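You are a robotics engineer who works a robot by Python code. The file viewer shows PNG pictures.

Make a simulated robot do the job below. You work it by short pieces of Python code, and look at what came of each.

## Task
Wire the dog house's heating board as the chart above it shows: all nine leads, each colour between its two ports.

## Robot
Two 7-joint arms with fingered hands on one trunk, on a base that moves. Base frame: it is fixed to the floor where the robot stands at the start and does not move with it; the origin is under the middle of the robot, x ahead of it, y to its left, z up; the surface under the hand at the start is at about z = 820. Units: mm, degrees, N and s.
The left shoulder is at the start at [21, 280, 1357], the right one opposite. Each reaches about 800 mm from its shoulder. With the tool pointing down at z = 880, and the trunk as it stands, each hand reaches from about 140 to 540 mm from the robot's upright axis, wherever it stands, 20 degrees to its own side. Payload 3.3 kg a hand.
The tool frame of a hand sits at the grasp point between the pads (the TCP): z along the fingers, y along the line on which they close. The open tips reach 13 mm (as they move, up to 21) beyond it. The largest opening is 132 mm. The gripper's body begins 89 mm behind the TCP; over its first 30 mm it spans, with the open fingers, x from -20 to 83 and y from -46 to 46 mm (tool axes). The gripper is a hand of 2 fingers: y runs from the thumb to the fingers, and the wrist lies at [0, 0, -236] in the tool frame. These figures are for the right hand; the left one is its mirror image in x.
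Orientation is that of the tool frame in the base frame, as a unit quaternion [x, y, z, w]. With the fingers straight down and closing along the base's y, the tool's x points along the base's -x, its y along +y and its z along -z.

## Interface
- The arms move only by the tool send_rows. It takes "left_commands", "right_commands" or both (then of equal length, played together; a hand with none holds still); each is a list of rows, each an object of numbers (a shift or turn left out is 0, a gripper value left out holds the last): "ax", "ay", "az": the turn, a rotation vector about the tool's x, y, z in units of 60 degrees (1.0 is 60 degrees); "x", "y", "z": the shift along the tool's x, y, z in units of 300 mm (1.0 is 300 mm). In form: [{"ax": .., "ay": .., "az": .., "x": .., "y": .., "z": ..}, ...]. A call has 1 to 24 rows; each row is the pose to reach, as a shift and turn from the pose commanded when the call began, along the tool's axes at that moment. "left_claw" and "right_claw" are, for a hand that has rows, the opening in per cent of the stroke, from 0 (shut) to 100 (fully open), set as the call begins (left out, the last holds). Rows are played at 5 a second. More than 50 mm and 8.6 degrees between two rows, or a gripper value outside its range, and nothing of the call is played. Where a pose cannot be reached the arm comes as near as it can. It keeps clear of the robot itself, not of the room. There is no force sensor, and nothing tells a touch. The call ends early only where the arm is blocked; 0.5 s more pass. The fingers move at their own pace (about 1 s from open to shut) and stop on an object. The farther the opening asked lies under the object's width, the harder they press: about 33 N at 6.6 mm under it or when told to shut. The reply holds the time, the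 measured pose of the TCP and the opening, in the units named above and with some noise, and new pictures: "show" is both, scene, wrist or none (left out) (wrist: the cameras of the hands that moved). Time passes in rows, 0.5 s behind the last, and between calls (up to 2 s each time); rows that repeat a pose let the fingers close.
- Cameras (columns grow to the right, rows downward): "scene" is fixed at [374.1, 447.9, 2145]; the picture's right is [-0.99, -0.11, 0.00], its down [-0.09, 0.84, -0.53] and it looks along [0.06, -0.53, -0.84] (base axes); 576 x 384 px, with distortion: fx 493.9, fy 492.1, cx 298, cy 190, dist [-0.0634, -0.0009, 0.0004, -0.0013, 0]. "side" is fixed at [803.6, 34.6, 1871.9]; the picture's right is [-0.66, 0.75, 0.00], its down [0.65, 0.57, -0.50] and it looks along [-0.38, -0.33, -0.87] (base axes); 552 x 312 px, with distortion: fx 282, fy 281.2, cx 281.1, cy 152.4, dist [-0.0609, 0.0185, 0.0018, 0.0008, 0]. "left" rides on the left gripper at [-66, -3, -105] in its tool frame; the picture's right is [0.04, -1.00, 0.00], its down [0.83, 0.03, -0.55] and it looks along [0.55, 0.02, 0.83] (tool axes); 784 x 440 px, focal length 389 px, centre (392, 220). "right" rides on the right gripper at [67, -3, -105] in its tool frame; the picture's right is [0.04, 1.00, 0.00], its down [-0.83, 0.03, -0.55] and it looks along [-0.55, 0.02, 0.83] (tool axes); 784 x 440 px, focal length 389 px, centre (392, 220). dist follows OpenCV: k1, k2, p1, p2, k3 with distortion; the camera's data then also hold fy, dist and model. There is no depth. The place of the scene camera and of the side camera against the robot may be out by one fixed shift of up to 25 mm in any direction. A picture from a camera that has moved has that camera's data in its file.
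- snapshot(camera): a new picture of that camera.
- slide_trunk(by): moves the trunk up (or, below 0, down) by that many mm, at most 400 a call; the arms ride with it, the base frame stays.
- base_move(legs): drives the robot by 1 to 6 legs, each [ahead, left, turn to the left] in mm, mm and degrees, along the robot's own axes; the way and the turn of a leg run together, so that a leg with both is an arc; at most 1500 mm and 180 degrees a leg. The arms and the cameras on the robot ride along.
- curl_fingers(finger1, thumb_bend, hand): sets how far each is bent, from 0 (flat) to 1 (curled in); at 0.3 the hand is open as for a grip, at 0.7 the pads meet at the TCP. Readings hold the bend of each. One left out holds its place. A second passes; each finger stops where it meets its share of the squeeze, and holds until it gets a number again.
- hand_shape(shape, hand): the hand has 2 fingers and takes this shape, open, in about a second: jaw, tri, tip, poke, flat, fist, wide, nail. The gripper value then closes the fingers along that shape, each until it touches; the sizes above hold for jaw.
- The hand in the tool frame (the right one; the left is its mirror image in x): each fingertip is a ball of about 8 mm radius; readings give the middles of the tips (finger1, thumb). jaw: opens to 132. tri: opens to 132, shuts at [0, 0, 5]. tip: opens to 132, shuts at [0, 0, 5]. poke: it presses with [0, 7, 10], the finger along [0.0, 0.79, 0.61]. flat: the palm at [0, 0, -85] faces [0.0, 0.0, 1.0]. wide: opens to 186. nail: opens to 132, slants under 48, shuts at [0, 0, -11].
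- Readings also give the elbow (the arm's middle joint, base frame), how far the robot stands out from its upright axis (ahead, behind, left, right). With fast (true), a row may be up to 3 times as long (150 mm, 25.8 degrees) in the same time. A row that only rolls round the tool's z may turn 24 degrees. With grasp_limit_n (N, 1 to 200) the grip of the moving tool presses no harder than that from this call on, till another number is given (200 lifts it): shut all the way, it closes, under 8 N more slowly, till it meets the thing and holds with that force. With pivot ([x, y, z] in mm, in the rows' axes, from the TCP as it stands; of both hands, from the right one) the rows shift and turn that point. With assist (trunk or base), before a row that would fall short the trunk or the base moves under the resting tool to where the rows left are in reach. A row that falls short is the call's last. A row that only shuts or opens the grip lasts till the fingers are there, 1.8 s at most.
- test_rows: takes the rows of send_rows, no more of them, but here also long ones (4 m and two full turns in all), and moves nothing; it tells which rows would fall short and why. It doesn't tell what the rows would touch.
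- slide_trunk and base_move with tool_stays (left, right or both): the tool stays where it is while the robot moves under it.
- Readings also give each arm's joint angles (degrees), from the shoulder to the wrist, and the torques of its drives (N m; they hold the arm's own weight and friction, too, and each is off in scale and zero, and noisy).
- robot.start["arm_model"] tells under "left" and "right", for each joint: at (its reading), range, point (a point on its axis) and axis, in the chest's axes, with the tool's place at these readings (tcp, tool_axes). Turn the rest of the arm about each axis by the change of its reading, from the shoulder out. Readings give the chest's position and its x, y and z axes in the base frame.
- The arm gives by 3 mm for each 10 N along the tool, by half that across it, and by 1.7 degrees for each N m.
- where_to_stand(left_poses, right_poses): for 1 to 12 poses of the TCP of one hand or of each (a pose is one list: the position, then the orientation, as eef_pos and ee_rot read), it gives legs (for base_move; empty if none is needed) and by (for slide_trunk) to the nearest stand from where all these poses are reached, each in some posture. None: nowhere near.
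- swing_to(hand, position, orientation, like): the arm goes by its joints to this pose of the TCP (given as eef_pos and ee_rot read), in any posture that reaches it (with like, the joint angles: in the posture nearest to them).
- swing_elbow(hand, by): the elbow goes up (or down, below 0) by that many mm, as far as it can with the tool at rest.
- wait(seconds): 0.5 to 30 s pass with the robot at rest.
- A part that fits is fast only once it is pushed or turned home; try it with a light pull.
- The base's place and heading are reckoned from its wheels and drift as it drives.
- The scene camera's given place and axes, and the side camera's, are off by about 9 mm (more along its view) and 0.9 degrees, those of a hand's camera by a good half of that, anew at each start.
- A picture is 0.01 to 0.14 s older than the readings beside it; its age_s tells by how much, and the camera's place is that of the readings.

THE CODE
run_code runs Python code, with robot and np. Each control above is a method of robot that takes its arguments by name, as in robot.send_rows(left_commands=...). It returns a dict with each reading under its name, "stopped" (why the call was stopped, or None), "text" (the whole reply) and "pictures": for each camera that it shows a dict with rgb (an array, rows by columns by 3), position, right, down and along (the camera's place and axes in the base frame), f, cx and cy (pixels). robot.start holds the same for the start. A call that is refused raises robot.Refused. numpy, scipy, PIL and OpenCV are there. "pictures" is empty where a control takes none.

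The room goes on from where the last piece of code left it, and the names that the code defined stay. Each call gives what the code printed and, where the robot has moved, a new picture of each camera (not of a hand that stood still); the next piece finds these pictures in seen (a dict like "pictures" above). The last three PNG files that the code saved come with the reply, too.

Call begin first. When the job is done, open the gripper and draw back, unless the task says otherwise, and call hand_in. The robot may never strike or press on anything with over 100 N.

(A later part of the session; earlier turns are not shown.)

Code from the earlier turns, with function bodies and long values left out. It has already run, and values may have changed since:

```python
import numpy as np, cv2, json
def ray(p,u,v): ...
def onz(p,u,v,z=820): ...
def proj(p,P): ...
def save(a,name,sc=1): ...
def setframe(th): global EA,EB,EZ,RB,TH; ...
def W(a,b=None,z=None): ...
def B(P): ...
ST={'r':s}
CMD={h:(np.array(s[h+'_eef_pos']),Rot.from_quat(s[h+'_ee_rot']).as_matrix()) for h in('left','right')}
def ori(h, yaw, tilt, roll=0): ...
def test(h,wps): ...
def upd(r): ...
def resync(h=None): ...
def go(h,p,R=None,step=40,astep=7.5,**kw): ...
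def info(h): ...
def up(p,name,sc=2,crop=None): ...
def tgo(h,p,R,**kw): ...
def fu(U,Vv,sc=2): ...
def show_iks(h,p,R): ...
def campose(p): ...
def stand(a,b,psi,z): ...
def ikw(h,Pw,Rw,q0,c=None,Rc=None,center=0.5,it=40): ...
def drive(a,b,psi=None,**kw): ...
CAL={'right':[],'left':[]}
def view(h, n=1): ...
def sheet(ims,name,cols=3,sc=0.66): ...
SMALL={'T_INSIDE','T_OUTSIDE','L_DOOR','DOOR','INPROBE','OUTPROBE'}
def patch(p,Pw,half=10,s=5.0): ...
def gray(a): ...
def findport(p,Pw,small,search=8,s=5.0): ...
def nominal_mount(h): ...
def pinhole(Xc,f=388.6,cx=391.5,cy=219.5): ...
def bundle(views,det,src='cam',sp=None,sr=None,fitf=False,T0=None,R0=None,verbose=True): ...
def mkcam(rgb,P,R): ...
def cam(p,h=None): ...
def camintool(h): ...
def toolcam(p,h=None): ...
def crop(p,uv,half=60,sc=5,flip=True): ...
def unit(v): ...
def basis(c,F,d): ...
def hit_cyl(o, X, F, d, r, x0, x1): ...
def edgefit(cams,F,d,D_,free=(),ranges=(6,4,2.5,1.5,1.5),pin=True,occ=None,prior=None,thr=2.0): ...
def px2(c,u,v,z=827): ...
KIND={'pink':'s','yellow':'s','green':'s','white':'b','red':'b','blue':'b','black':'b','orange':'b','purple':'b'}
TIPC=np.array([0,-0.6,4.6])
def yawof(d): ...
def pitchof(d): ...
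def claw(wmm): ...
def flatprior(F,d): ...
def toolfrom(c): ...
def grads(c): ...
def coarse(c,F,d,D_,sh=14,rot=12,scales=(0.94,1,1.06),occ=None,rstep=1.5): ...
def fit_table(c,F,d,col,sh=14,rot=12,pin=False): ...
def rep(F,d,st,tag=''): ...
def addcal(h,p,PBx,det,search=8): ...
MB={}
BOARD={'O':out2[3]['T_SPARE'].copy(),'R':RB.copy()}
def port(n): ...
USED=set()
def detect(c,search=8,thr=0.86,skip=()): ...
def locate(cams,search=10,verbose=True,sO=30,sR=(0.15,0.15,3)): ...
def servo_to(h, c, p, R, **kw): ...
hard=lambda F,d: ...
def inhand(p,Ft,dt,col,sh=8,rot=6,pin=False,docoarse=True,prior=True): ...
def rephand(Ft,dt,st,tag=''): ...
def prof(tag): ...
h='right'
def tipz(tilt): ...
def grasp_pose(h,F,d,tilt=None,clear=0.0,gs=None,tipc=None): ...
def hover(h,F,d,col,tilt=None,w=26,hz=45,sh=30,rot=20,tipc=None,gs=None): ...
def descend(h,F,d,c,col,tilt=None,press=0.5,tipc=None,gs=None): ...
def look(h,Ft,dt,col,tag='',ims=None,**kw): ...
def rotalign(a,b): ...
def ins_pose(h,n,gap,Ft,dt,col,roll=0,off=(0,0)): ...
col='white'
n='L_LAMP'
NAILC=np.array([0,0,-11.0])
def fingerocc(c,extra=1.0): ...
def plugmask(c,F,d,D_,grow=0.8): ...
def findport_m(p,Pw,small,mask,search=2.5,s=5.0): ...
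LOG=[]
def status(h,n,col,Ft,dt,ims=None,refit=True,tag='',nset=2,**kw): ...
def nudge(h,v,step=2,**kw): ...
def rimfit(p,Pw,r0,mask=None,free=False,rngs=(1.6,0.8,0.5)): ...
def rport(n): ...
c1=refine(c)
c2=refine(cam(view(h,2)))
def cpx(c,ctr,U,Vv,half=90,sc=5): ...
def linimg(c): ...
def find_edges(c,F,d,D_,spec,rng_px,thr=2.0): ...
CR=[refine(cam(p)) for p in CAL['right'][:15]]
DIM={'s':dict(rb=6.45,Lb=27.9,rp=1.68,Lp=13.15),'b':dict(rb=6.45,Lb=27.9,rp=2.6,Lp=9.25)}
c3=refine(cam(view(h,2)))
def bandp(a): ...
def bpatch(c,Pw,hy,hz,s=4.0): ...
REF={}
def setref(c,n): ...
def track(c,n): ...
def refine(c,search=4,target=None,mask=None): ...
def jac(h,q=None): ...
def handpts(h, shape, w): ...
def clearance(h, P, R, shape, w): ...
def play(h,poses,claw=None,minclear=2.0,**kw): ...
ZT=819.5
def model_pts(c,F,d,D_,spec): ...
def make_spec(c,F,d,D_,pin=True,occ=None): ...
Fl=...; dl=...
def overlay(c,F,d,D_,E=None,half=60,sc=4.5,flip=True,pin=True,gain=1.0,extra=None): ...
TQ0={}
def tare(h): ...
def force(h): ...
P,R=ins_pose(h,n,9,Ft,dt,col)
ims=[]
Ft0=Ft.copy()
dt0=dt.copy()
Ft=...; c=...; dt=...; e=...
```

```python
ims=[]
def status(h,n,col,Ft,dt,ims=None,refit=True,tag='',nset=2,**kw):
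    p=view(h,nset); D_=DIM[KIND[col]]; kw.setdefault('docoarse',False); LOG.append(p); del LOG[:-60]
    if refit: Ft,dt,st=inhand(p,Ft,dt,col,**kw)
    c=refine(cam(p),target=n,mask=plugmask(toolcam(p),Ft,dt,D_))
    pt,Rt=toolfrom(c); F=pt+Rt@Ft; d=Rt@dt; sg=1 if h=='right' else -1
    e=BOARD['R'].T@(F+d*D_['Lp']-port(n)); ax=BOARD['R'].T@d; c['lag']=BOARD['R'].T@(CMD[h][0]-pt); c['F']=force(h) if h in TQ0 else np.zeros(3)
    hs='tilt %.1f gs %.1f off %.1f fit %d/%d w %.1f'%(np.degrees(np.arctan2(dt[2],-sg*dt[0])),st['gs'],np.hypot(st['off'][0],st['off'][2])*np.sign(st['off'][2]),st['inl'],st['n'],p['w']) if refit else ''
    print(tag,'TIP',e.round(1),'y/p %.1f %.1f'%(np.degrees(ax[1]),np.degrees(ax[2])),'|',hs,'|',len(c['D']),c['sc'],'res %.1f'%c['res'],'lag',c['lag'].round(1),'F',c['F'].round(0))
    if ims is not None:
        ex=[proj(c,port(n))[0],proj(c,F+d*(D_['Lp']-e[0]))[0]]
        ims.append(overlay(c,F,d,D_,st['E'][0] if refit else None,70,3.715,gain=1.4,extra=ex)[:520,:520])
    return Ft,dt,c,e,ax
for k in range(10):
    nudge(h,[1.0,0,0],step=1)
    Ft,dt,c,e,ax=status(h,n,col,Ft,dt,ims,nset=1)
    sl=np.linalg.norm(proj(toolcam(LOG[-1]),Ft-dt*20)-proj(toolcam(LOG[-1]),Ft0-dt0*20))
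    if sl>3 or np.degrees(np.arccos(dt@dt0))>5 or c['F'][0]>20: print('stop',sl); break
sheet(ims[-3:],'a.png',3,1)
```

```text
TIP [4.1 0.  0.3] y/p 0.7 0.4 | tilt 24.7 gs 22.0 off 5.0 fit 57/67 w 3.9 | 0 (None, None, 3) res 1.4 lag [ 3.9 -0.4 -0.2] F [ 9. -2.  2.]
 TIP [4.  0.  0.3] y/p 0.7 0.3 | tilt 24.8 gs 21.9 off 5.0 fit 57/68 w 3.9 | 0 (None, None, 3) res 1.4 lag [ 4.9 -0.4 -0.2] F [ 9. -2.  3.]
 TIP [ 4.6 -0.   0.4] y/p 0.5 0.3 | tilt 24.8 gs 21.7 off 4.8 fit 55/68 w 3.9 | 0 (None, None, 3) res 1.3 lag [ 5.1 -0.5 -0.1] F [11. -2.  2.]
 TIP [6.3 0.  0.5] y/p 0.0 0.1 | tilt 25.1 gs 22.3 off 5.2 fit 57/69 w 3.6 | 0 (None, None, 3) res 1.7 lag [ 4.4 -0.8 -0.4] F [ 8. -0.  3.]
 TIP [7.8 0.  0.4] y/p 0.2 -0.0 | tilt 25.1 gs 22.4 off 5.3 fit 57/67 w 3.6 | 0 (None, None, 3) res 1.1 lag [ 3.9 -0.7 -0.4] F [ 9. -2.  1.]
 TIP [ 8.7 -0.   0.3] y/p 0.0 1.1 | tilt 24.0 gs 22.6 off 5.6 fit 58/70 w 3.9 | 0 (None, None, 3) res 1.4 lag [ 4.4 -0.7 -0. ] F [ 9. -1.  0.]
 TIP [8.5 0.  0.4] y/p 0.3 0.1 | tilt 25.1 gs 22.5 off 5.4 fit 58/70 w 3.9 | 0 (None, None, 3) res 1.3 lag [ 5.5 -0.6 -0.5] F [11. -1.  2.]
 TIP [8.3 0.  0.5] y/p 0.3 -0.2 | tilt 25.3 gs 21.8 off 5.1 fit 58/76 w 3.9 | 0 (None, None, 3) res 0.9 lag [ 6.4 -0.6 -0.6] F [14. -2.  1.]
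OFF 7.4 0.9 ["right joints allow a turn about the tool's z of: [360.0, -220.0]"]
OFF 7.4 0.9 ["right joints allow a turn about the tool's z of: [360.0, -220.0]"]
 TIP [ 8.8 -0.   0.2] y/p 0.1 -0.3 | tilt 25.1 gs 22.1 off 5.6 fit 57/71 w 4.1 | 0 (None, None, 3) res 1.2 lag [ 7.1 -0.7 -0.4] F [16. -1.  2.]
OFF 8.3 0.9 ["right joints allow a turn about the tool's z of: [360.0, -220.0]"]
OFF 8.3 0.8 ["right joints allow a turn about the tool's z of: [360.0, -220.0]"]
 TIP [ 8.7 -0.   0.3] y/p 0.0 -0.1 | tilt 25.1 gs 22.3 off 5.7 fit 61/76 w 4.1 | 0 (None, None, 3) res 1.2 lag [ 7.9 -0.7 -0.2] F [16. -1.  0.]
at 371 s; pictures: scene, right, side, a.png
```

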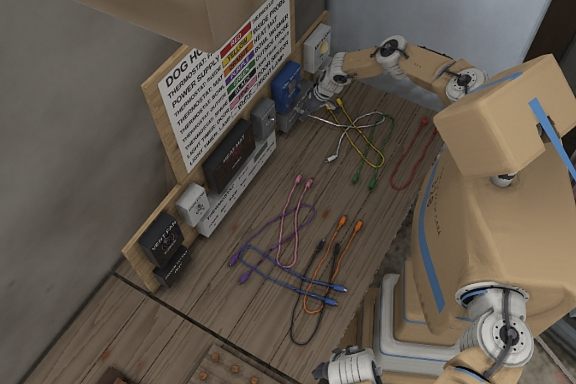

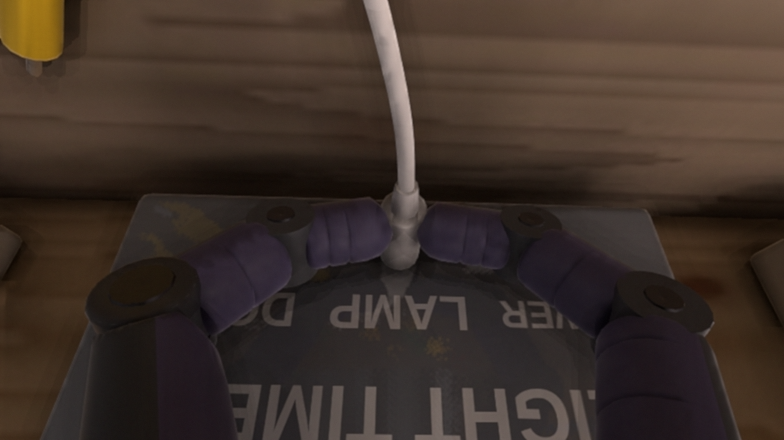

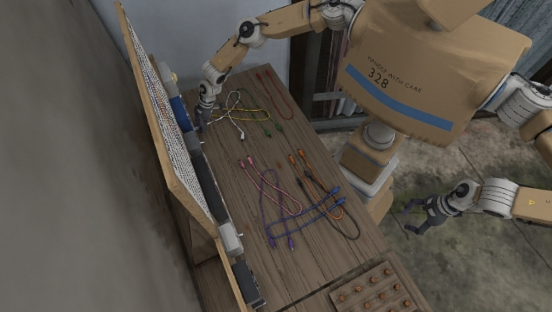

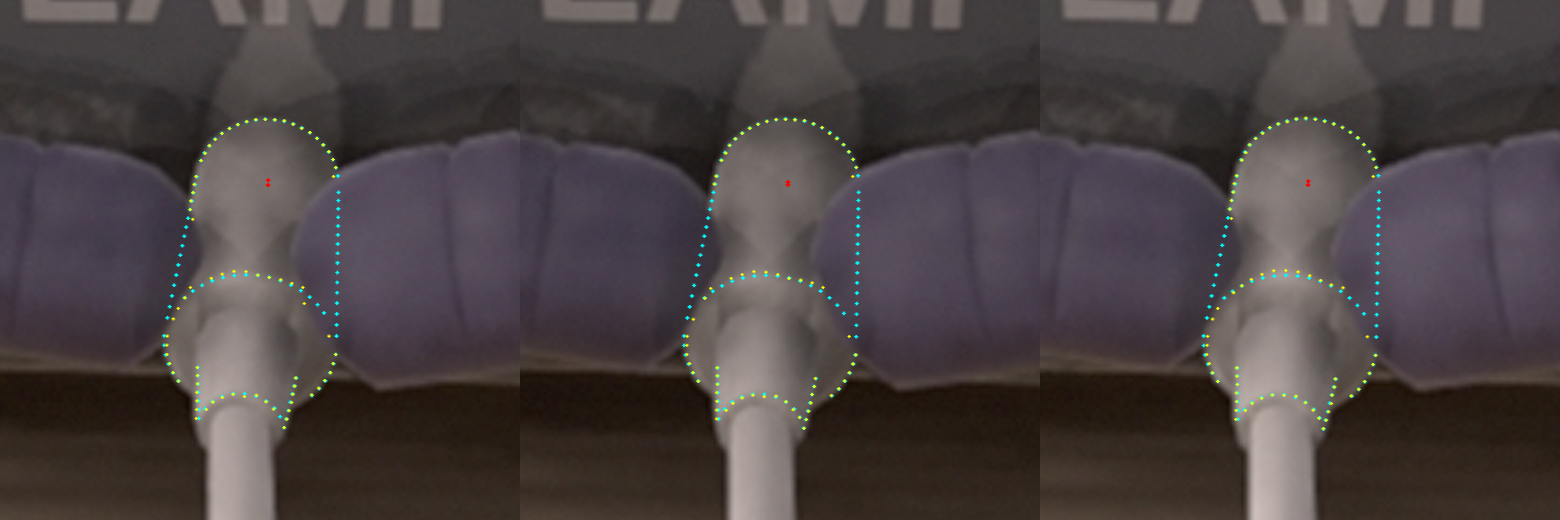

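```python
nudge(h,[-7.0,0,0],step=2)
Ft,dt,c,e,ax=status(h,n,col,Ft,dt,None,nset=1)
nudge(h,[-1.8,0,0],step=1)
Ft,dt,c,e,ax=status(h,n,col,Ft,dt,None,nset=1)
nudge(h,[1.8+1.5,0,0],step=1)
Ft,dt,c,e,ax=status(h,n,col,Ft,dt,None,nset=1)
nudge(h,[-1.0,0,0],step=1)
play(h,[CMD[h]]*4,claw=claw(22))
go(h,CMD[h][0]+W(-12,0,22),step=5); go(h,CMD[h][0]+W(-40,0,10),step=15)
USED.add(n)
go(h,W(655,-400,885),ori(h,-50,25),step=25,claw=claw(70))
c=refine(cam(view(h,2))); F,d,_,st=edgefit([c],port(n),EA,DIM['b'],ranges=(4,3,2,1.5),pin=False); rep(F,d,st); print(B(F-port(n)).round(2),list(c['D']))
sheet([crop(c,proj(c,port(n)-EA*14)[0],70,4.5),overlay(c,port(n),EA,DIM['b'],None,70,4.5,pin=False)],'a.png',2,1)
```

```text
TIP [ 8.4 -0.   0.5] y/p -0.0 -0.3 | tilt 25.8 gs 22.0 off 4.6 fit 54/69 w 3.7 | 0 (None, None, 3) res 1.0 lag [ 1.  -0.8 -0.4] F [ 2. -0.  1.]
 TIP [ 8.6 -0.1  0.4] y/p -0.2 0.0 | tilt 25.5 gs 22.3 off 5.0 fit 53/68 w 3.6 | 0 (None, None, 3) res 1.0 lag [-0.7 -0.8 -0.5] F [-2. -0. -0.]
 TIP [ 8.7 -0.   0.3] y/p -0.1 -0.1 | tilt 25.3 gs 22.1 off 5.1 fit 57/65 w 3.8 | 0 (None, None, 3) res 1.9 lag [ 2.5 -0.7 -0.4] F [ 4. -1.  1.]
 F [ 756.4 -464.6  864.4] yaw 0.8 pitch 0.2 n 101 inl 91 med 0.09
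[-0.04  0.32  0.11] ['L_DOOR', 'L_POWER']
at 382 s; pictures: scene, right, side, a.png
```

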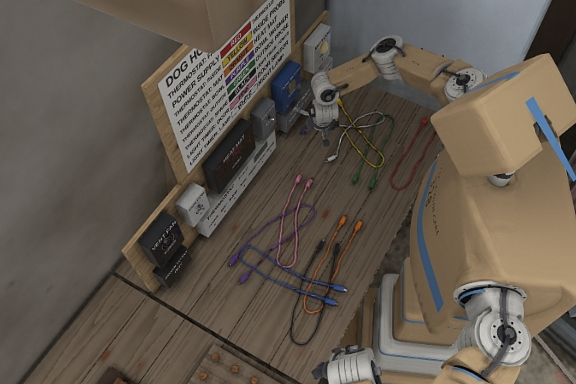

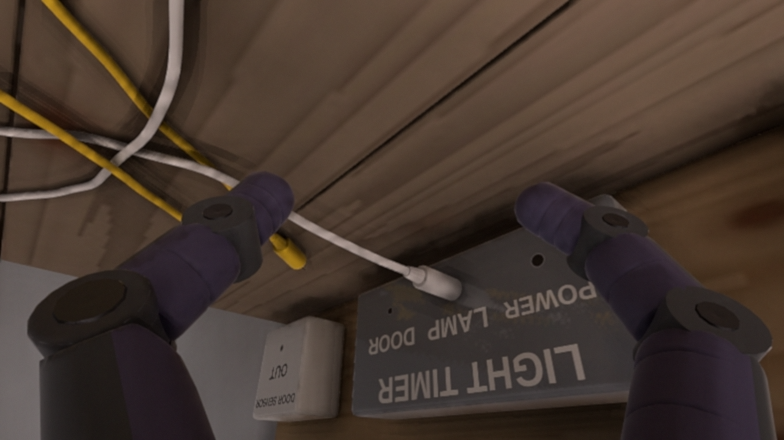

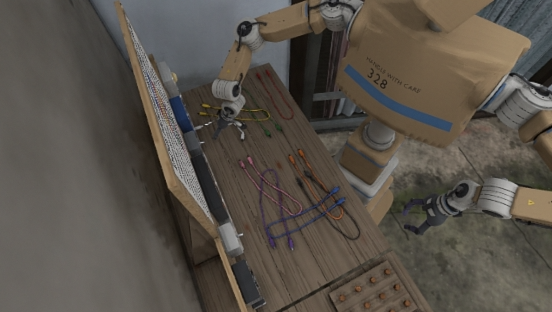

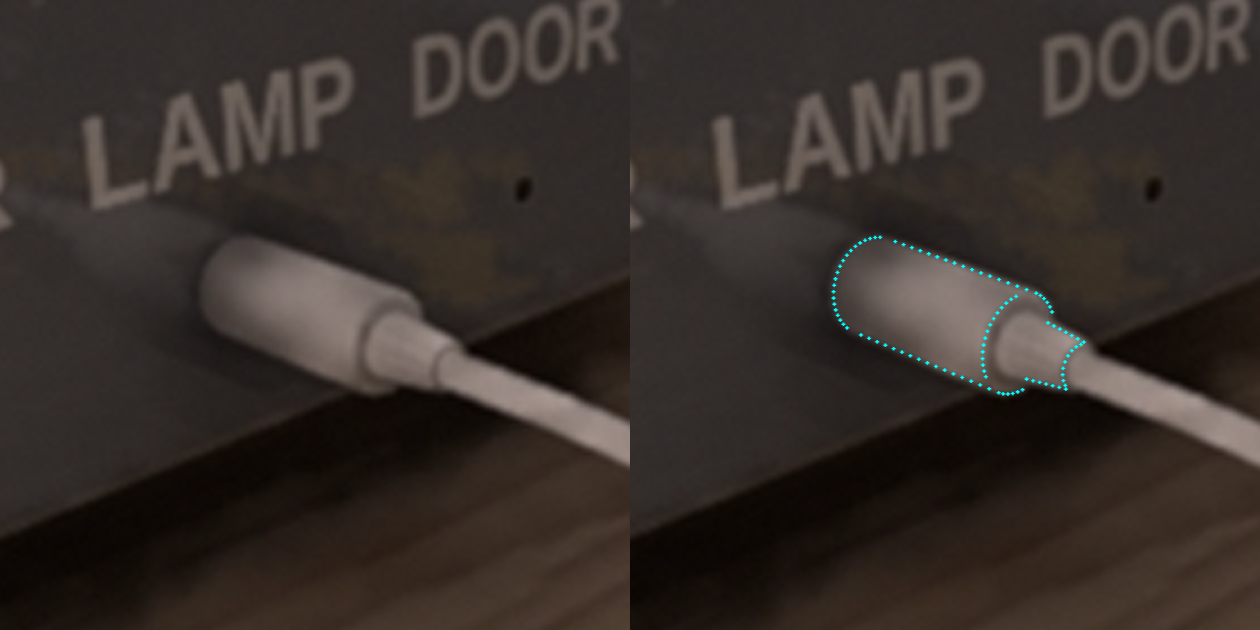

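```python
DONE={'L_LAMP':'white'}
go(h,W(600,-420,930),ori(h,-40,20),claw=100)
tgo(h,W(640,-540,930),ori(h,-30,32)); info(h); Va=cam(view(h,2))
tgo(h,W(500,-440,950),ori(h,-70,0)); info(h); Vb=cam(view(h,2))
up(Va,'a.png'); up(Vb,'b.png')
```

```text
right abz [ 640.8 -540.8  928.9] cmd [ 640. -540.  930.] w 131.9 q [47.5, 83.9, -86.8, 92.4, -32.3, -32.2, 53.2] elbow [ 370. -557. 1326.] t 385.0
right abz [ 499.6 -440.5  952.8] cmd [ 500. -440.  950.] w 131.9 q [51.4, 87.6, -77.5, 109.5, -65.6, -9.7, 112.6] elbow [ 365. -563. 1342.] t 387.5
at 388 s; pictures: scene, right, side, a.png, b.png
```

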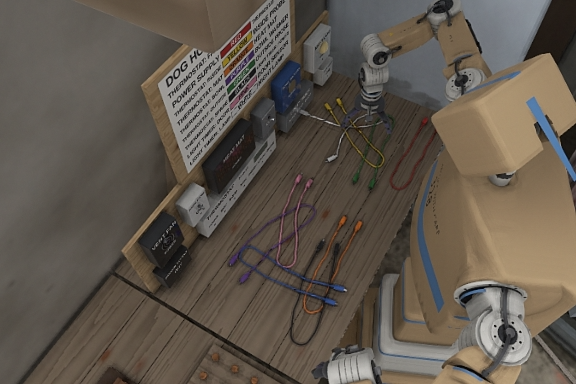

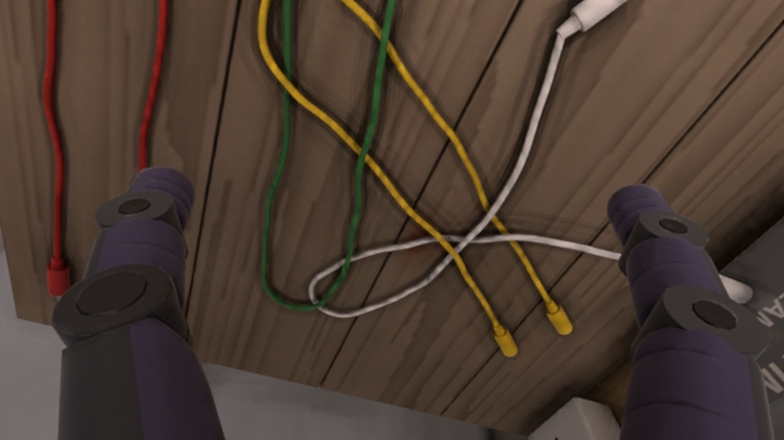

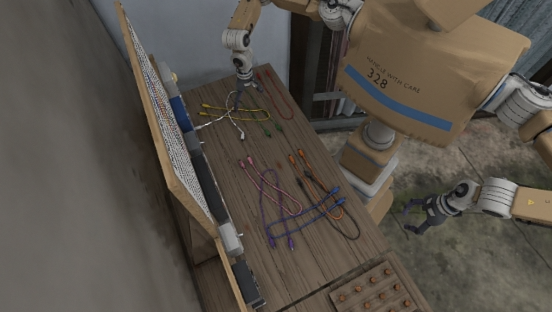

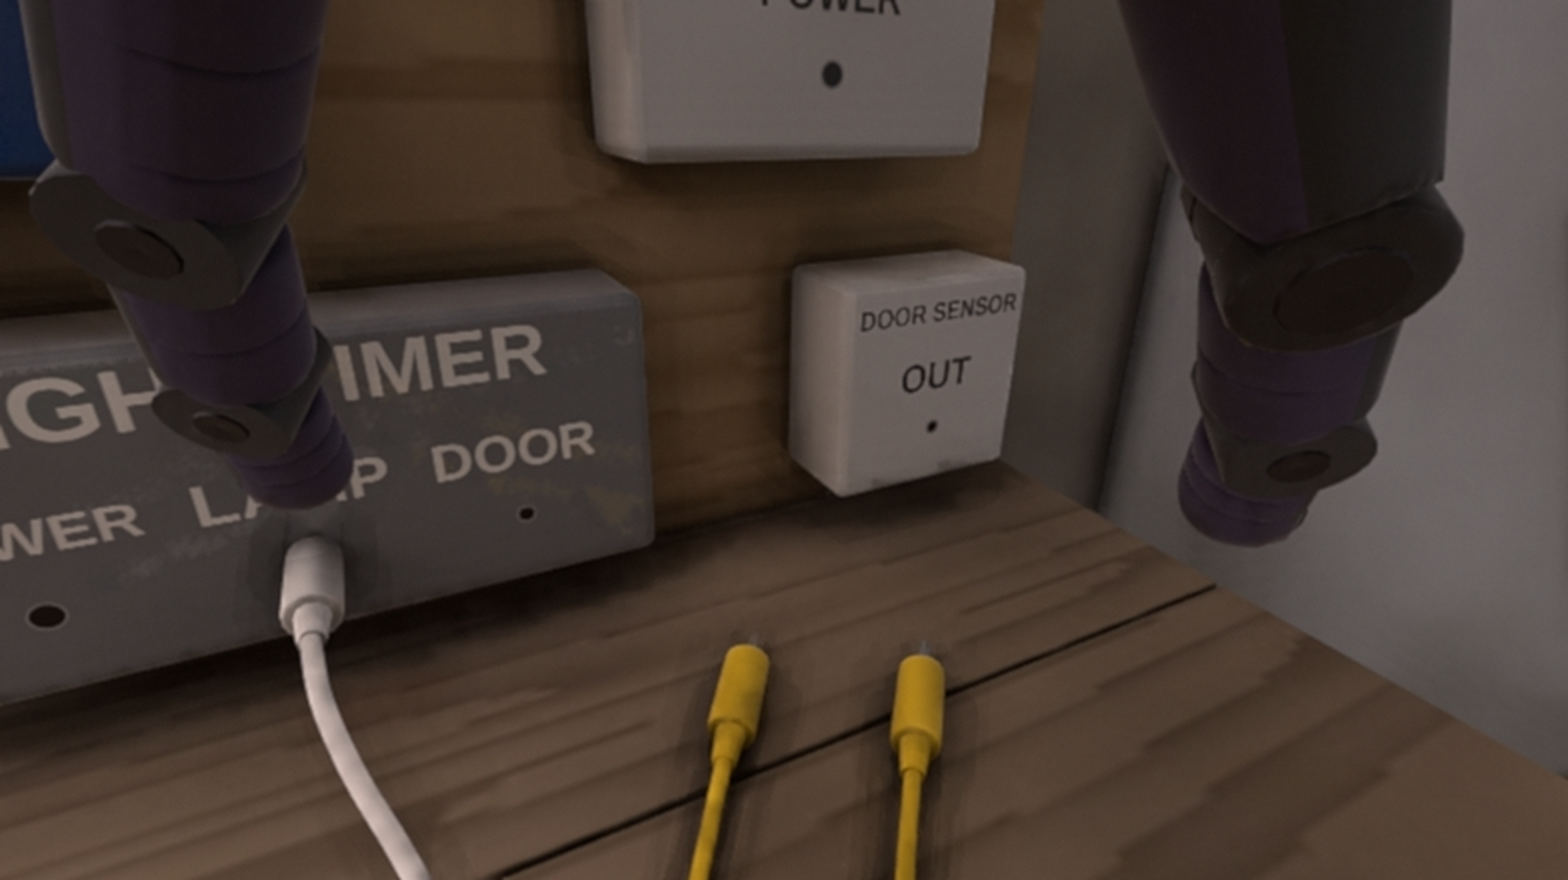

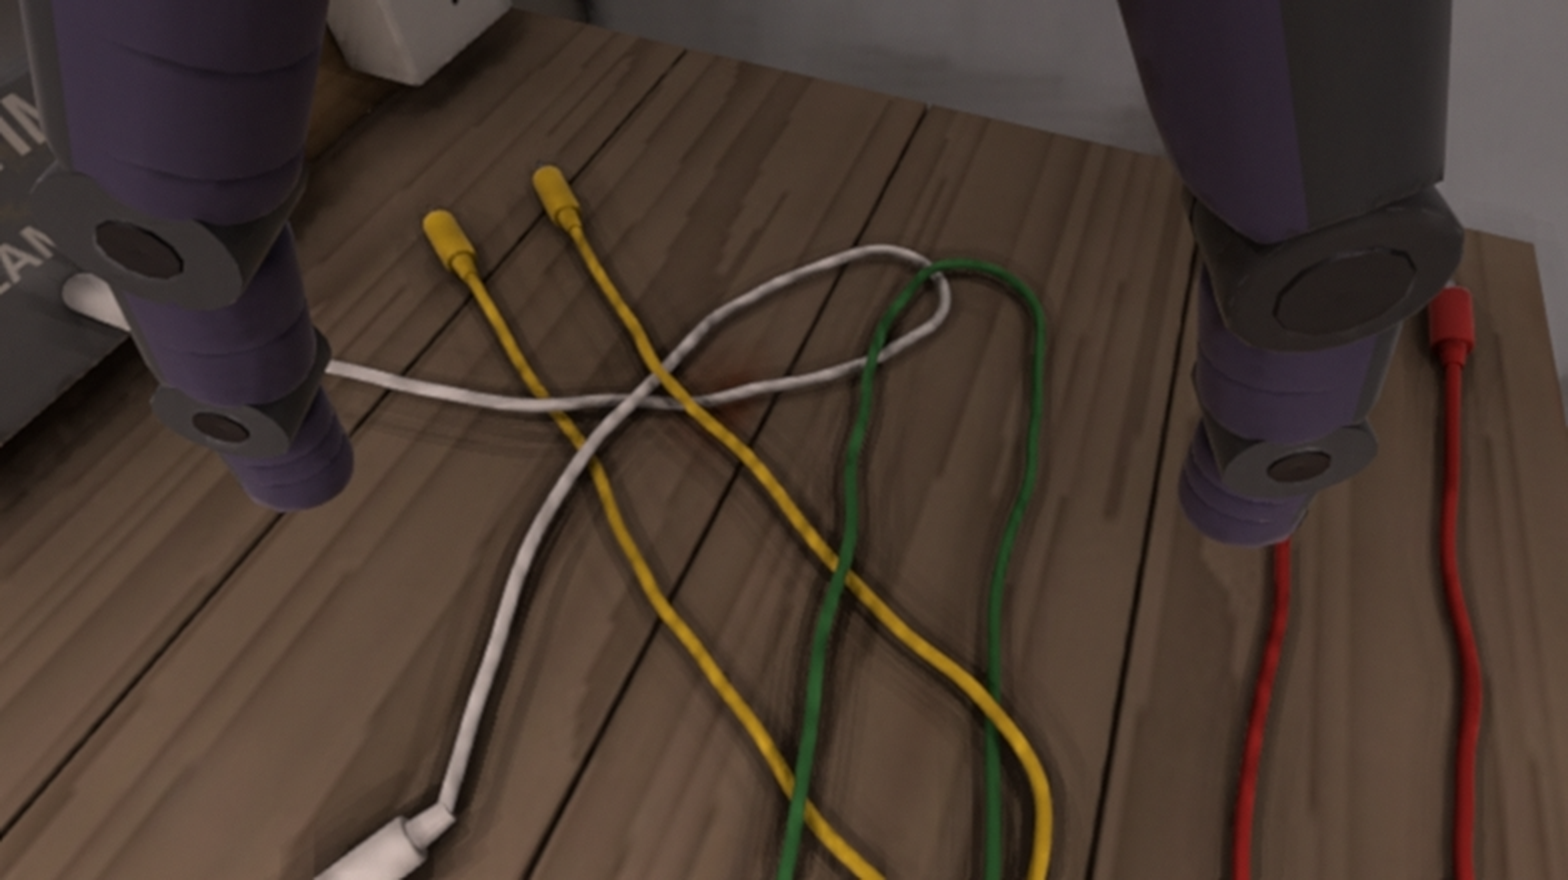

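```python
def onboard(c,u,v):
    o,d=ray(c,u,v); N=BOARD['R'][:,0]; return o+d*((BOARD['O']-o)@N)/(d@N)
def addport(n,c,u,v):
    X=onboard(c,u,v); dd=findport(c,X,n in SMALL,4); m=BOARD['R'].T@(dd[2]-BOARD['O']); print(n,m.round(2),round(dd[1],2)); return np.array([0,m[1],120. if m[2]>60 else 0.])
Var=refine(Va); print(list(Var['D']))
MB['DOOR']=addport('DOOR',Var,*fu(931,426)); MB['LAMP']=addport('LAMP',Var,*fu(832,73))
def shape(h,sh):
    if ST['r'][h+'_shape']!=sh:
        assert clearance(h,*CMD[h],'jaw',132)>5 and B(CMD[h][0])[2]>ZT+40, 'no room to open'
        upd(robot.hand_shape(shape=sh,hand=h))
def frompx(c,front,rear,col,flip=True,sh=10,rot=10):
    a=fu(*front) if flip else front; b=fu(*rear) if flip else rear
    Fa=onz(c,*a,ZT+6.5); Fb=onz(c,*b,ZT+6.5); d=unit(Fa-Fb); F,d,st=fit_table(c,(Fa+Fb)/2+14*d,d,col,sh,rot); rep(F,d,st,col); return F,d
PL={}
PL['Y1']=frompx(Va,(747,662),(733,740),'yellow'); PL['Y2']=frompx(Va,(921,672),(916,750),'yellow')
def dirv(yaw): return W(np.cos(np.radians(yaw)),np.sin(np.radians(yaw)),0)
GSN=21.5; TILTN=28
def pinch(h,F,d,col,mode,tilt=None,gs=None,w=None,hz=35,sh=25,rot=15,yaw=None):
    tipc=NAILC if mode=='nail' else TIPC; tilt=tilt if tilt is not None else (TILTN if mode=='nail' else 12); gs=gs or (GSN if mode=='nail' else 17); w=w or (21 if mode=='nail' else 23)
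    def gp(F,d,clear):
        d2=unit([d[0],d[1],0]) if yaw is None else dirv(yaw); G0=F-d*gs; G,R=grasp_pose(h,G0+d2*gs,d2,tilt,clear,gs=gs,tipc=tipc); return G,R
    go(h,*gp(F,d,hz),claw=claw(w),grasp_limit_n=30)
    c=cam(view(h,2)); F,d,st=fit_table(c,F,d,col,sh,rot); rep(F,d,st,'hover'); ims=[overlay(c,F,d,DIM[KIND[col]],st['E'][0],100,2.6,gain=1.4)]
    if st['inl']<0.6*st['n'] or st['n']<40: sheet(ims,'a.png',3,1); raise RuntimeError('poor fit')
    servo_to(h,c,*gp(F,d,9),step=12)
    c=cam(view(h,2)); F,d,st=fit_table(c,F,d,col,8,5); rep(F,d,st,'near'); tare(h)
    servo_to(h,c,*gp(F,d,-1.2),step=5)
    c=cam(view(h,2)); F,d,st=fit_table(c,F,d,col,5,3); pt,Rt=toolfrom(c); mid=pt+Rt@c['tips'].mean(0); e=mid-(F-d*gs); side=e@np.cross(EZ,d); lag=CMD[h][0][2]-pt[2]
    print('down: along %.1f side %.1f up %.1f z %.1f lag %.1f'%(e@d,side,e[2],mid[2],lag),'F',force(h).round(0))
    ims+=[overlay(c,F,d,DIM[KIND[col]],st['E'][0],70,3.715,gain=1.4)[:520,:520]]
    if mid[2]>ZT+tipz(tilt)+1.8: sheet(ims,'a.png',3,1); raise RuntimeError('tips held up')
    Ft,dt=Rt.T@(F-pt),Rt.T@d
    r=play(h,[CMD[h]]*7,claw=0,grasp_limit_n=5); w0=r[h+'_width']
    go(h,CMD[h][0]+EZ*9,step=4)
    if mode=='nail':
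        for f_ in(12,33): r=play(h,[CMD[h]]*5,claw=0,grasp_limit_n=f_)
    Ft,dt,p=look(h,Ft,dt,col,'held (w0 %.1f)'%w0,ims,sh=8,rot=8)
    if p['w']<2: sheet(ims,'a.png',3,1); raise RuntimeError('lost the plug')
    return Ft,dt,ims
def putpose(h,Ft,dt,a,b,yaw,lift=0):
    sg=1 if h=='right' else -1; tl=np.degrees(np.arctan2(dt[2],-sg*dt[0])); R=ori(h,yaw,np.clip(tl,5,35))
    return W(a,b,ZT+7.5+lift)-R@(Ft-dt*14),R
def setdown(h,Ft,dt,a,b,yaw,lift=12,w=20):
    P,R=putpose(h,Ft,dt,a,b,yaw,lift); go(h,P,R,step=15,astep=5); go(h,P-EZ*lift,step=5)
    play(h,[CMD[h]]*4,claw=claw(w)); go(h,CMD[h][0]+EZ*45,step=12)
    d=dirv(yaw); c=cam(view(h,1)); return W(a,b,ZT+6.5)+d*14,d,c
F,d=PL['Y2']
for mode,tl,tp in(('jaw',12,TIPC),('nail',28,NAILC)):
    G,R=grasp_pose(h,F,d,tl,0,tipc=tp); print(clearance(h,G,R,mode,23),test(h,[(G+EZ*40,R),(G,R)]).split('\n')[0])
```

```text
['L_DOOR', 'L_POWER']
DOOR [  -0.   -405.44   -0.12] 0.97
LAMP [   0.   -355.71  119.7 ] 0.98
yellow F [ 711.3 -570.4  823.9] yaw -34.8 pitch 2.3 n 93 inl 81 med 0.09
yellow F [ 682.8 -613.4  825.1] yaw -40.3 pitch 1.3 n 99 inl 87 med 0.12
40.4 right hand would fall short: row 2 (row 2: joint 3 at its end (1 is at the shoulder); short by 20.0 mm and 0.0 degrees; the last pose is in reach with the trunk moved by -150.0 mm; with assist the robot looks for a place from which the rows are in reach)
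44.1 every row is in reach
at 388 s; pictures: scene, side
```

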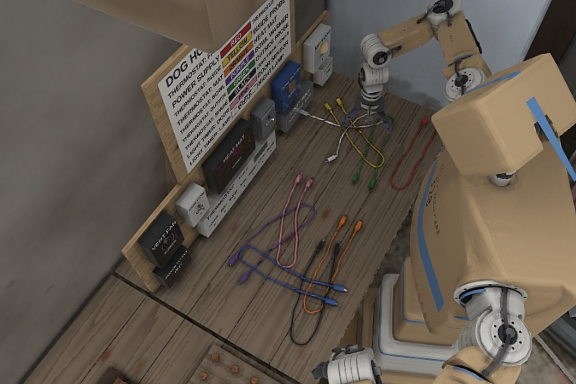

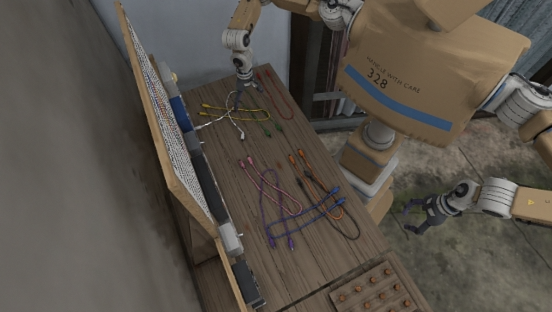

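```python
go(h,W(560,-300,930),ori(h,-40,10)); tgo(h,W(570,-230,900),ori(h,-60,12)); info(h)
c=cam(view(h,2)); up(c,'a.png')
PL['P1']=fit_table(c,W(633,-246,826),W(.082,-.996,0),'pink')[:2]; PL['P2']=fit_table(c,W(588,-248,826),W(.05,-.996,0),'pink',30,12)[:2]
for k in('P1','P2'): print(k,B(PL[k][0]).round(1),yawof(PL[k][1]))
def tpath(h,wps): return test(h,wps).split('\n')[0]
F,d=PL['P1']; G,R=grasp_pose(h,F,d,12,0,gs=17); print(tpath(h,[(G+EZ*40,R),(G,R),(W(715,-330,840),ori(h,-50,12))]))
F,d=PL['P2']; G,R=grasp_pose(h,F,d,28,0,gs=21.5,tipc=NAILC); print(tpath(h,[(G+EZ*40,R),(G,R),(G+EZ*40,R),(W(680,-520,880),ori(h,0,25)),(W(742,-520,862),ori(h,0,25))])); show_iks(h,G,R)
```

```text
right abz [ 569.7 -230.   901.4] cmd [ 570. -230.  900.] w 131.9 q [73.9, 36.3, -104.1, 87.8, -74.4, -20.6, 136.0] elbow [ 497. -354. 1288.] t 391.2
P1 [ 636.1 -247.5  823.2] -86.56993220424488
P2 [ 595.8 -249.4  823.1] -88.75658481216989
every row is in reach
right hand would fall short: row 2 (row 2: joint 3 at its end (1 is at the shoulder); short by 20.0 mm and 0.0 degrees; another posture of the arm reaches the last pose; with assist the robot looks for a place from which the rows are in reach)
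    [ 31.   5. -31.  44.  28. -89.  16.] 26 [ 383. -248. 1131.]
    [ 34.   2. -29.  37.  41. -85.   3.] 25 [ 384. -228. 1137.]
    [ 60. -10. 108.  22.  55.  36. -88.] 13 [ 439. -185. 1213.]
at 392 s; pictures: scene, right, side, a.png
```

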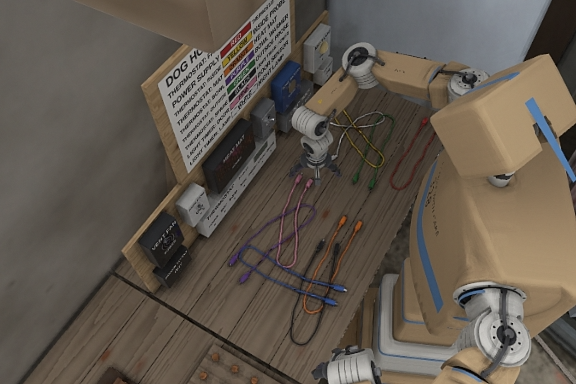

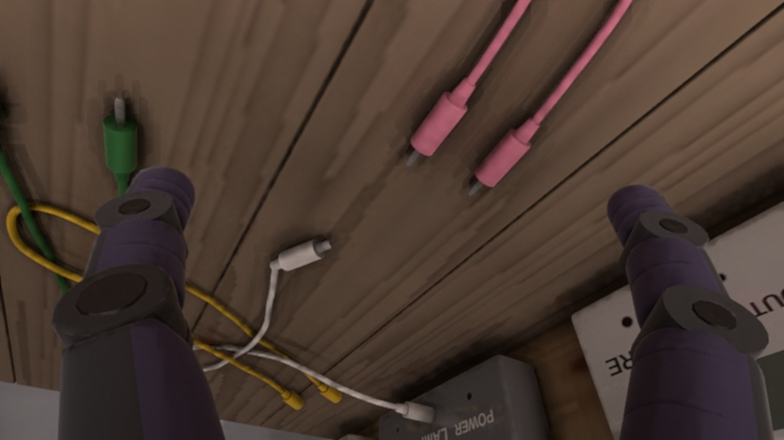

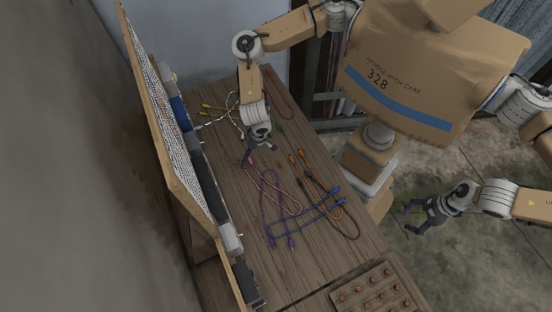

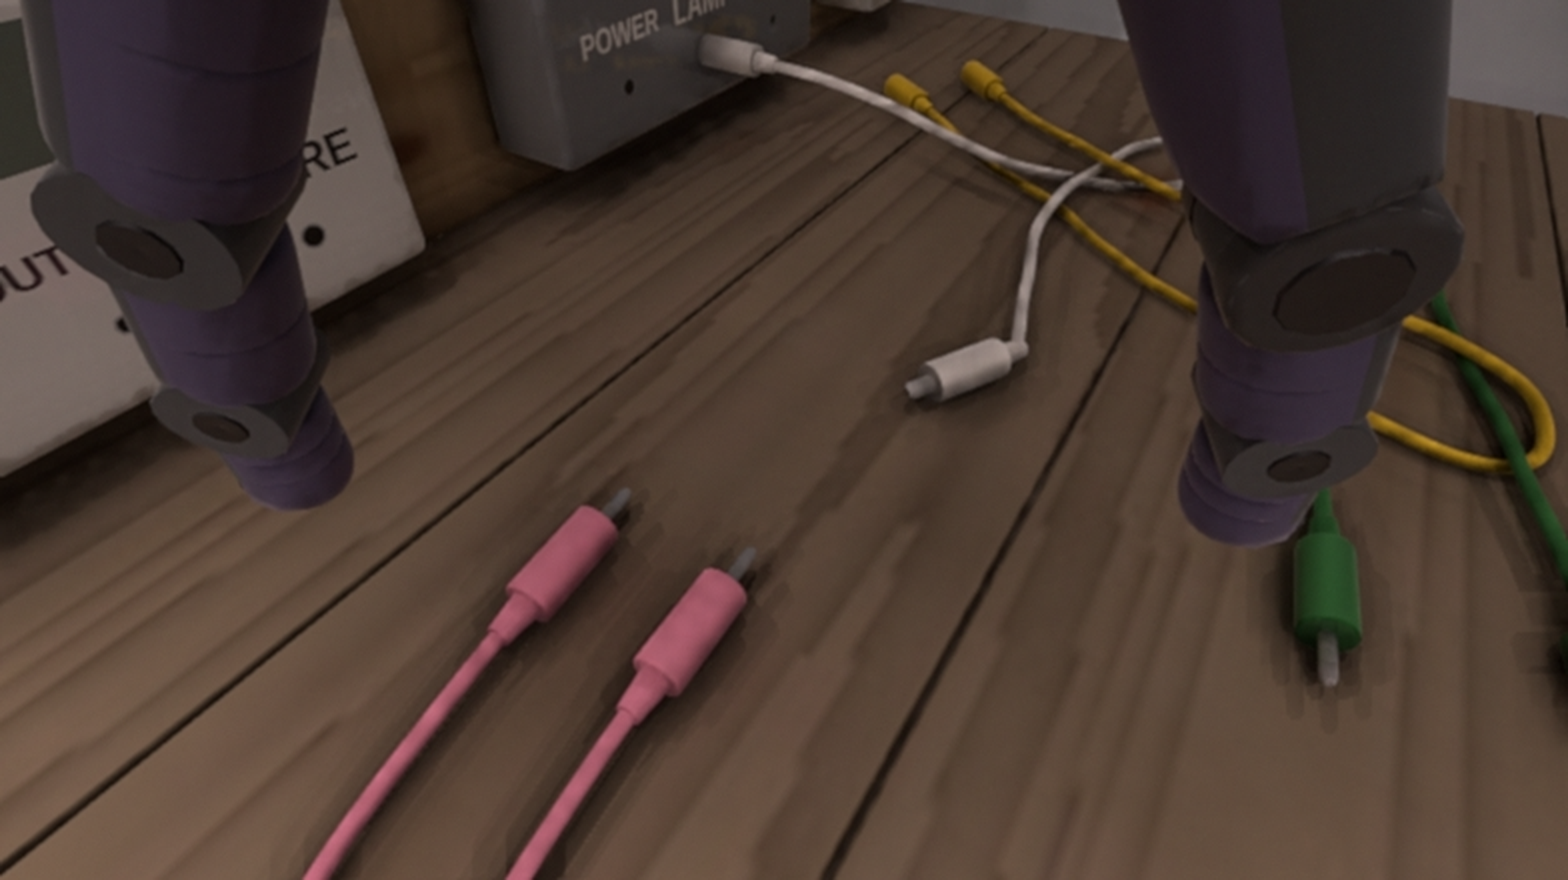

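```python
def flatprior(F,d): return np.array([((F-14*d)[2]-ZT-6.5)*4,pitchof(d)/2*0.6])
def trunk(z):
    by=z-ST['r']['chest position'][2]
    if abs(by)>8:
        hs=[h_ for h_ in('left','right')]; upd(robot.slide_trunk(by=float(by),tool_stays='right')); resync()
    print('chest z',ST['r']['chest position'][2])
trunk(1280); info('right'); info('left')
shape(h,'jaw')
F,d=PL['P1']; Ft,dt,ims=pinch(h,F-W(3,0,0)*0,d,'pink','jaw')
F,d,c=setdown(h,Ft,dt,712,-325,-50)
F,d,st=fit_table(c,F,d,'pink',25,20); rep(F,d,st); PL['P1']=(F,d); ims.append(overlay(c,F,d,DIM['s'],st['E'][0],100,2.6,gain=1.4))
sheet(ims,'a.png',2,1)
```

```text
chest z 1280.5
right abz [ 569.2 -230.8  902.2] cmd [ 569.2 -230.8  902.2] w 131.9 q [86.7, 39.8, -103.4, 100.8, -84.7, -12.9, 145.2] elbow [ 508. -366. 1260.] t 393.6
left abz [249.3 280.3 916.2] cmd [249.3 280.3 916.2] w 26.0 q [64.7, 63.0, -82.0, 138.8, -68.1, -25.1, 13.7] elbow [  37.  492. 1218.] t 393.6
Traceback (most recent call last):
  File "code67", line 10, in <module>
    F,d=PL['P1']; Ft,dt,ims=pinch(h,F-W(3,0,0)*0,d,'pink','jaw')
                            ~~~~~^^^^^^^^^^^^^^^^^^^^^^^^^^^^^^^
  File "code65", line 23, in pinch
    go(h,*gp(F,d,hz),claw=claw(w),grasp_limit_n=30)
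    ~~^^^^^^^^^^^^^^^^^^^^^^^^^^^^^^^^^^^^^^^^^^^^^
  File "code5", line 26, in go
    return play(h,interp(p0,R0,np.array(p,float),R,step,astep),**kw)
  File "code58", line 6, in play
    if cl<minclear and cl<c0-0.2: raise RuntimeError('too near the board: %.1f'%cl)
                                  ^^^^^^^^^^^^^^^^^^^^^^^^^^^^^^^^^^^^^^^^^^^^^^^^^
RuntimeError: too near the board: -1.4
at 395 s; pictures: scene, left, side
```

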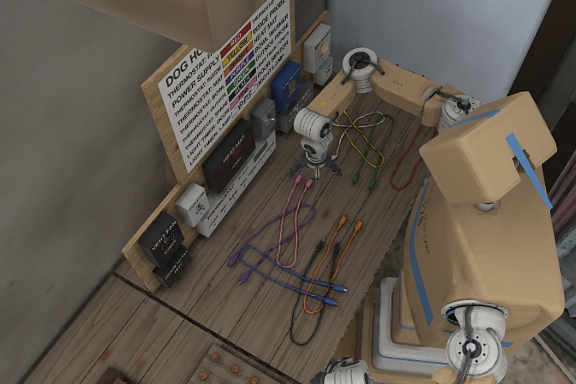

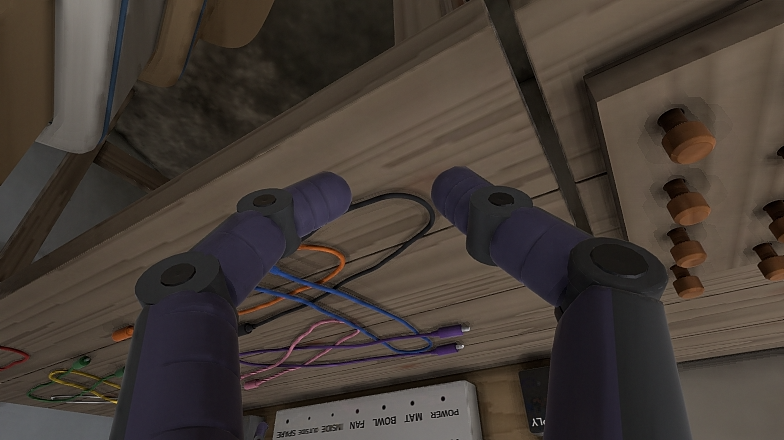

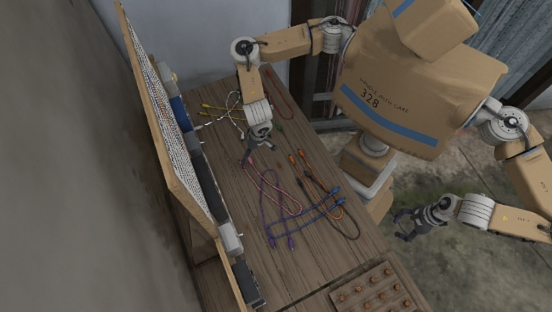

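```python
tgo('left',W(230,300,1000),ori('left',-30,35)); info('left')
def setw(h,w,**kw):
    if abs(ST['r'][h+'_width']-w)>3.5:
        n_=int(2+abs(ST['r'][h+'_width']-w)/25); play(h,[CMD[h]]*n_,claw=claw(w),**kw)
setw(h,23)
F,d=PL['P1']; Ft,dt,ims=pinch(h,F-W(3,0,0),d,'pink','jaw')
F,d,c=setdown(h,Ft,dt,700,-325,-50)
F,d,st=fit_table(c,F,d,'pink',25,20); rep(F,d,st); PL['P1']=(F,d); ims.append(overlay(c,F,d,DIM['s'],st['E'][0],100,2.6,gain=1.4))
sheet(ims,'a.png',2,1)
```

```text
NOT MOVED left hand would fall short: row 1 (row 1: joint 4 at its end (1 is at the shoulder); short by 55.0 mm and 10.0 degrees; the last pose is in reach with the trunk moved by 50.0 mm; with assist the robot looks for a place from which the rows are in reach)
left abz [249.5 280.6 916.1] cmd [249.3 280.3 916.2] w 26.0 q [64.8, 63.1, -82.2, 138.8, -68.0, -25.2, 13.6] elbow [  36.  490. 1216.] t 394.5
hover F [ 633.1 -245.4  826.3] yaw -84.8 pitch 1.5 n 101 inl 91 med 0.12
near F [ 633.3 -245.9  824.9] yaw -84.9 pitch 1.7 n 101 inl 87 med 0.15
down: along 1.1 side 0.2 up 5.3 z 830.5 lag 0.2 F [-0.  0. -4.]
held (w0 9.9) Ft [-14.55   0.2   12.84] tilt 10.0 side 0.4 gs 15.7 off [ 1.  -0.5  5.5] n 78 inl 66 med 0.11 w 9.5
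 F [ 708.6 -336.6  823.8] yaw -56.6 pitch 2.7 n 82 inl 81 med 0.08
at 412 s; pictures: scene, right, side, a.png
```

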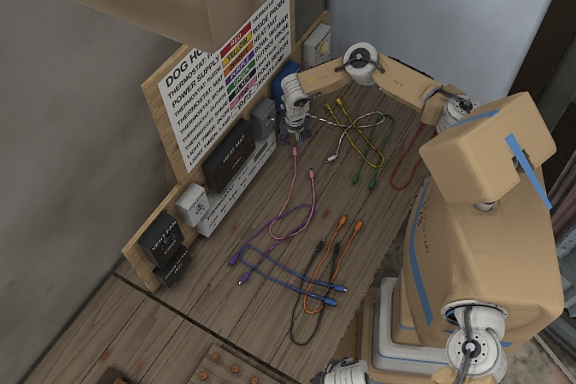

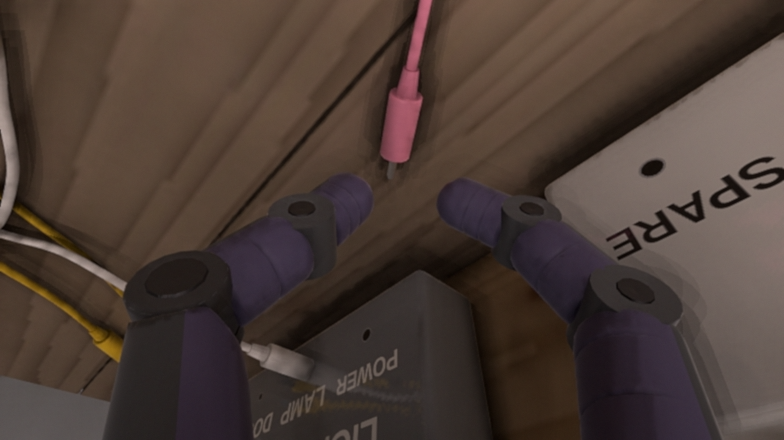

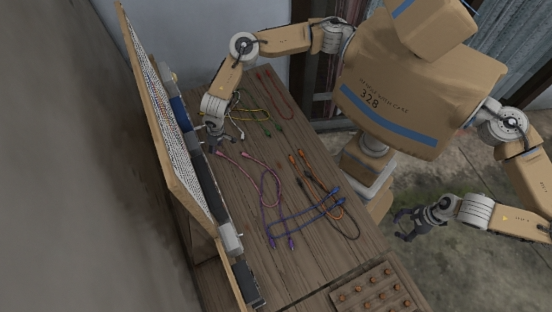

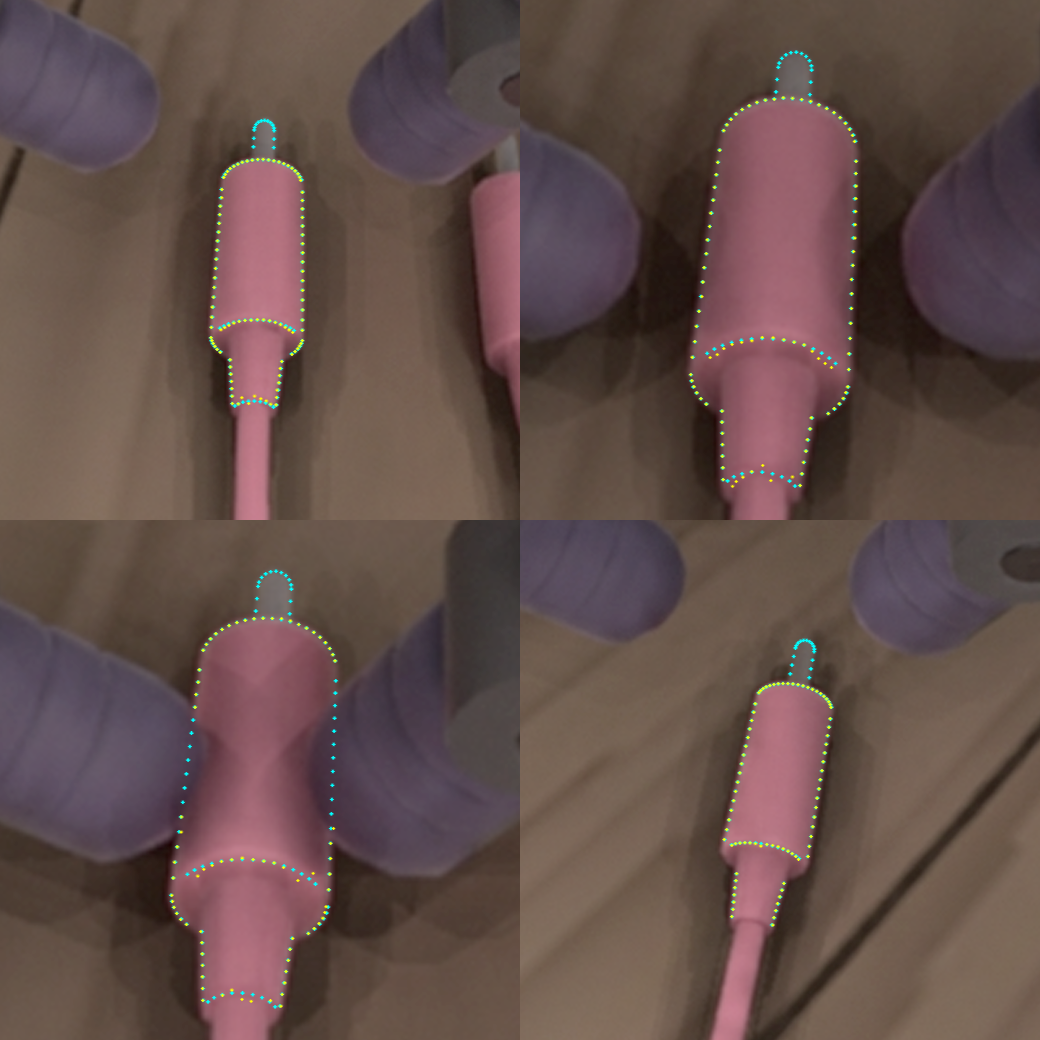

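```python
def flatprior(F,d): return np.r_[np.full(120,((F-14*d)[2]-ZT-6.5)*0.15),np.full(20,pitchof(d)*0.04)]
tgo('left',W(310,330,990),ori('left',-25,30)); info('left')
go(h,W(600,-250,900),ori(h,-70,20)); shape(h,'nail'); setw(h,21)
c=cam(view(h,1)); F,d,st=fit_table(c,W(600,-275,826),dirv(-85),'pink',50,20); rep(F,d,st); PL['P2']=(F,d)
G,R=grasp_pose(h,F,d,28,0,gs=21.5,tipc=NAILC); print(tpath(h,[(G+EZ*40,R),(G,R),(G+EZ*40,R),(W(680,-520,880),ori(h,0,25)),(W(742,-520,862),ori(h,0,25))])); show_iks(h,G,R); info(h)
save(overlay(c,F,d,DIM['s'],st['E'][0],130,3,gain=1.4),'a.png')
```

```text
left abz [312.3 327.9 989.2] cmd [310. 330. 990.] w 26.0 q [70.9, 71.3, -72.1, 132.8, -64.1, -11.2, 8.7] elbow [  -0.  500. 1246.] t 412.8
 F [ 609.7 -278.3  826.2] yaw -65.8 pitch 0.5 n 81 inl 34 med 0.64
every row is in reach
    [  18.   19.  -18.   86.  -20. -104.   30.] 11 [ 355. -337. 1030.]
    [  74.   26. -111.   72.  -80.  -24.  143.] 4 [ 500. -293. 1201.]
right abz [ 602.  -247.7  897.7] cmd [ 600. -250.  900.] w 20.6 q [94.5, 29.2, -122.8, 89.2, -77.0, -5.5, 153.2] elbow [ 513. -317. 1288.] t 418.8
at 419 s; pictures: scene, right, left, side, a.png
```

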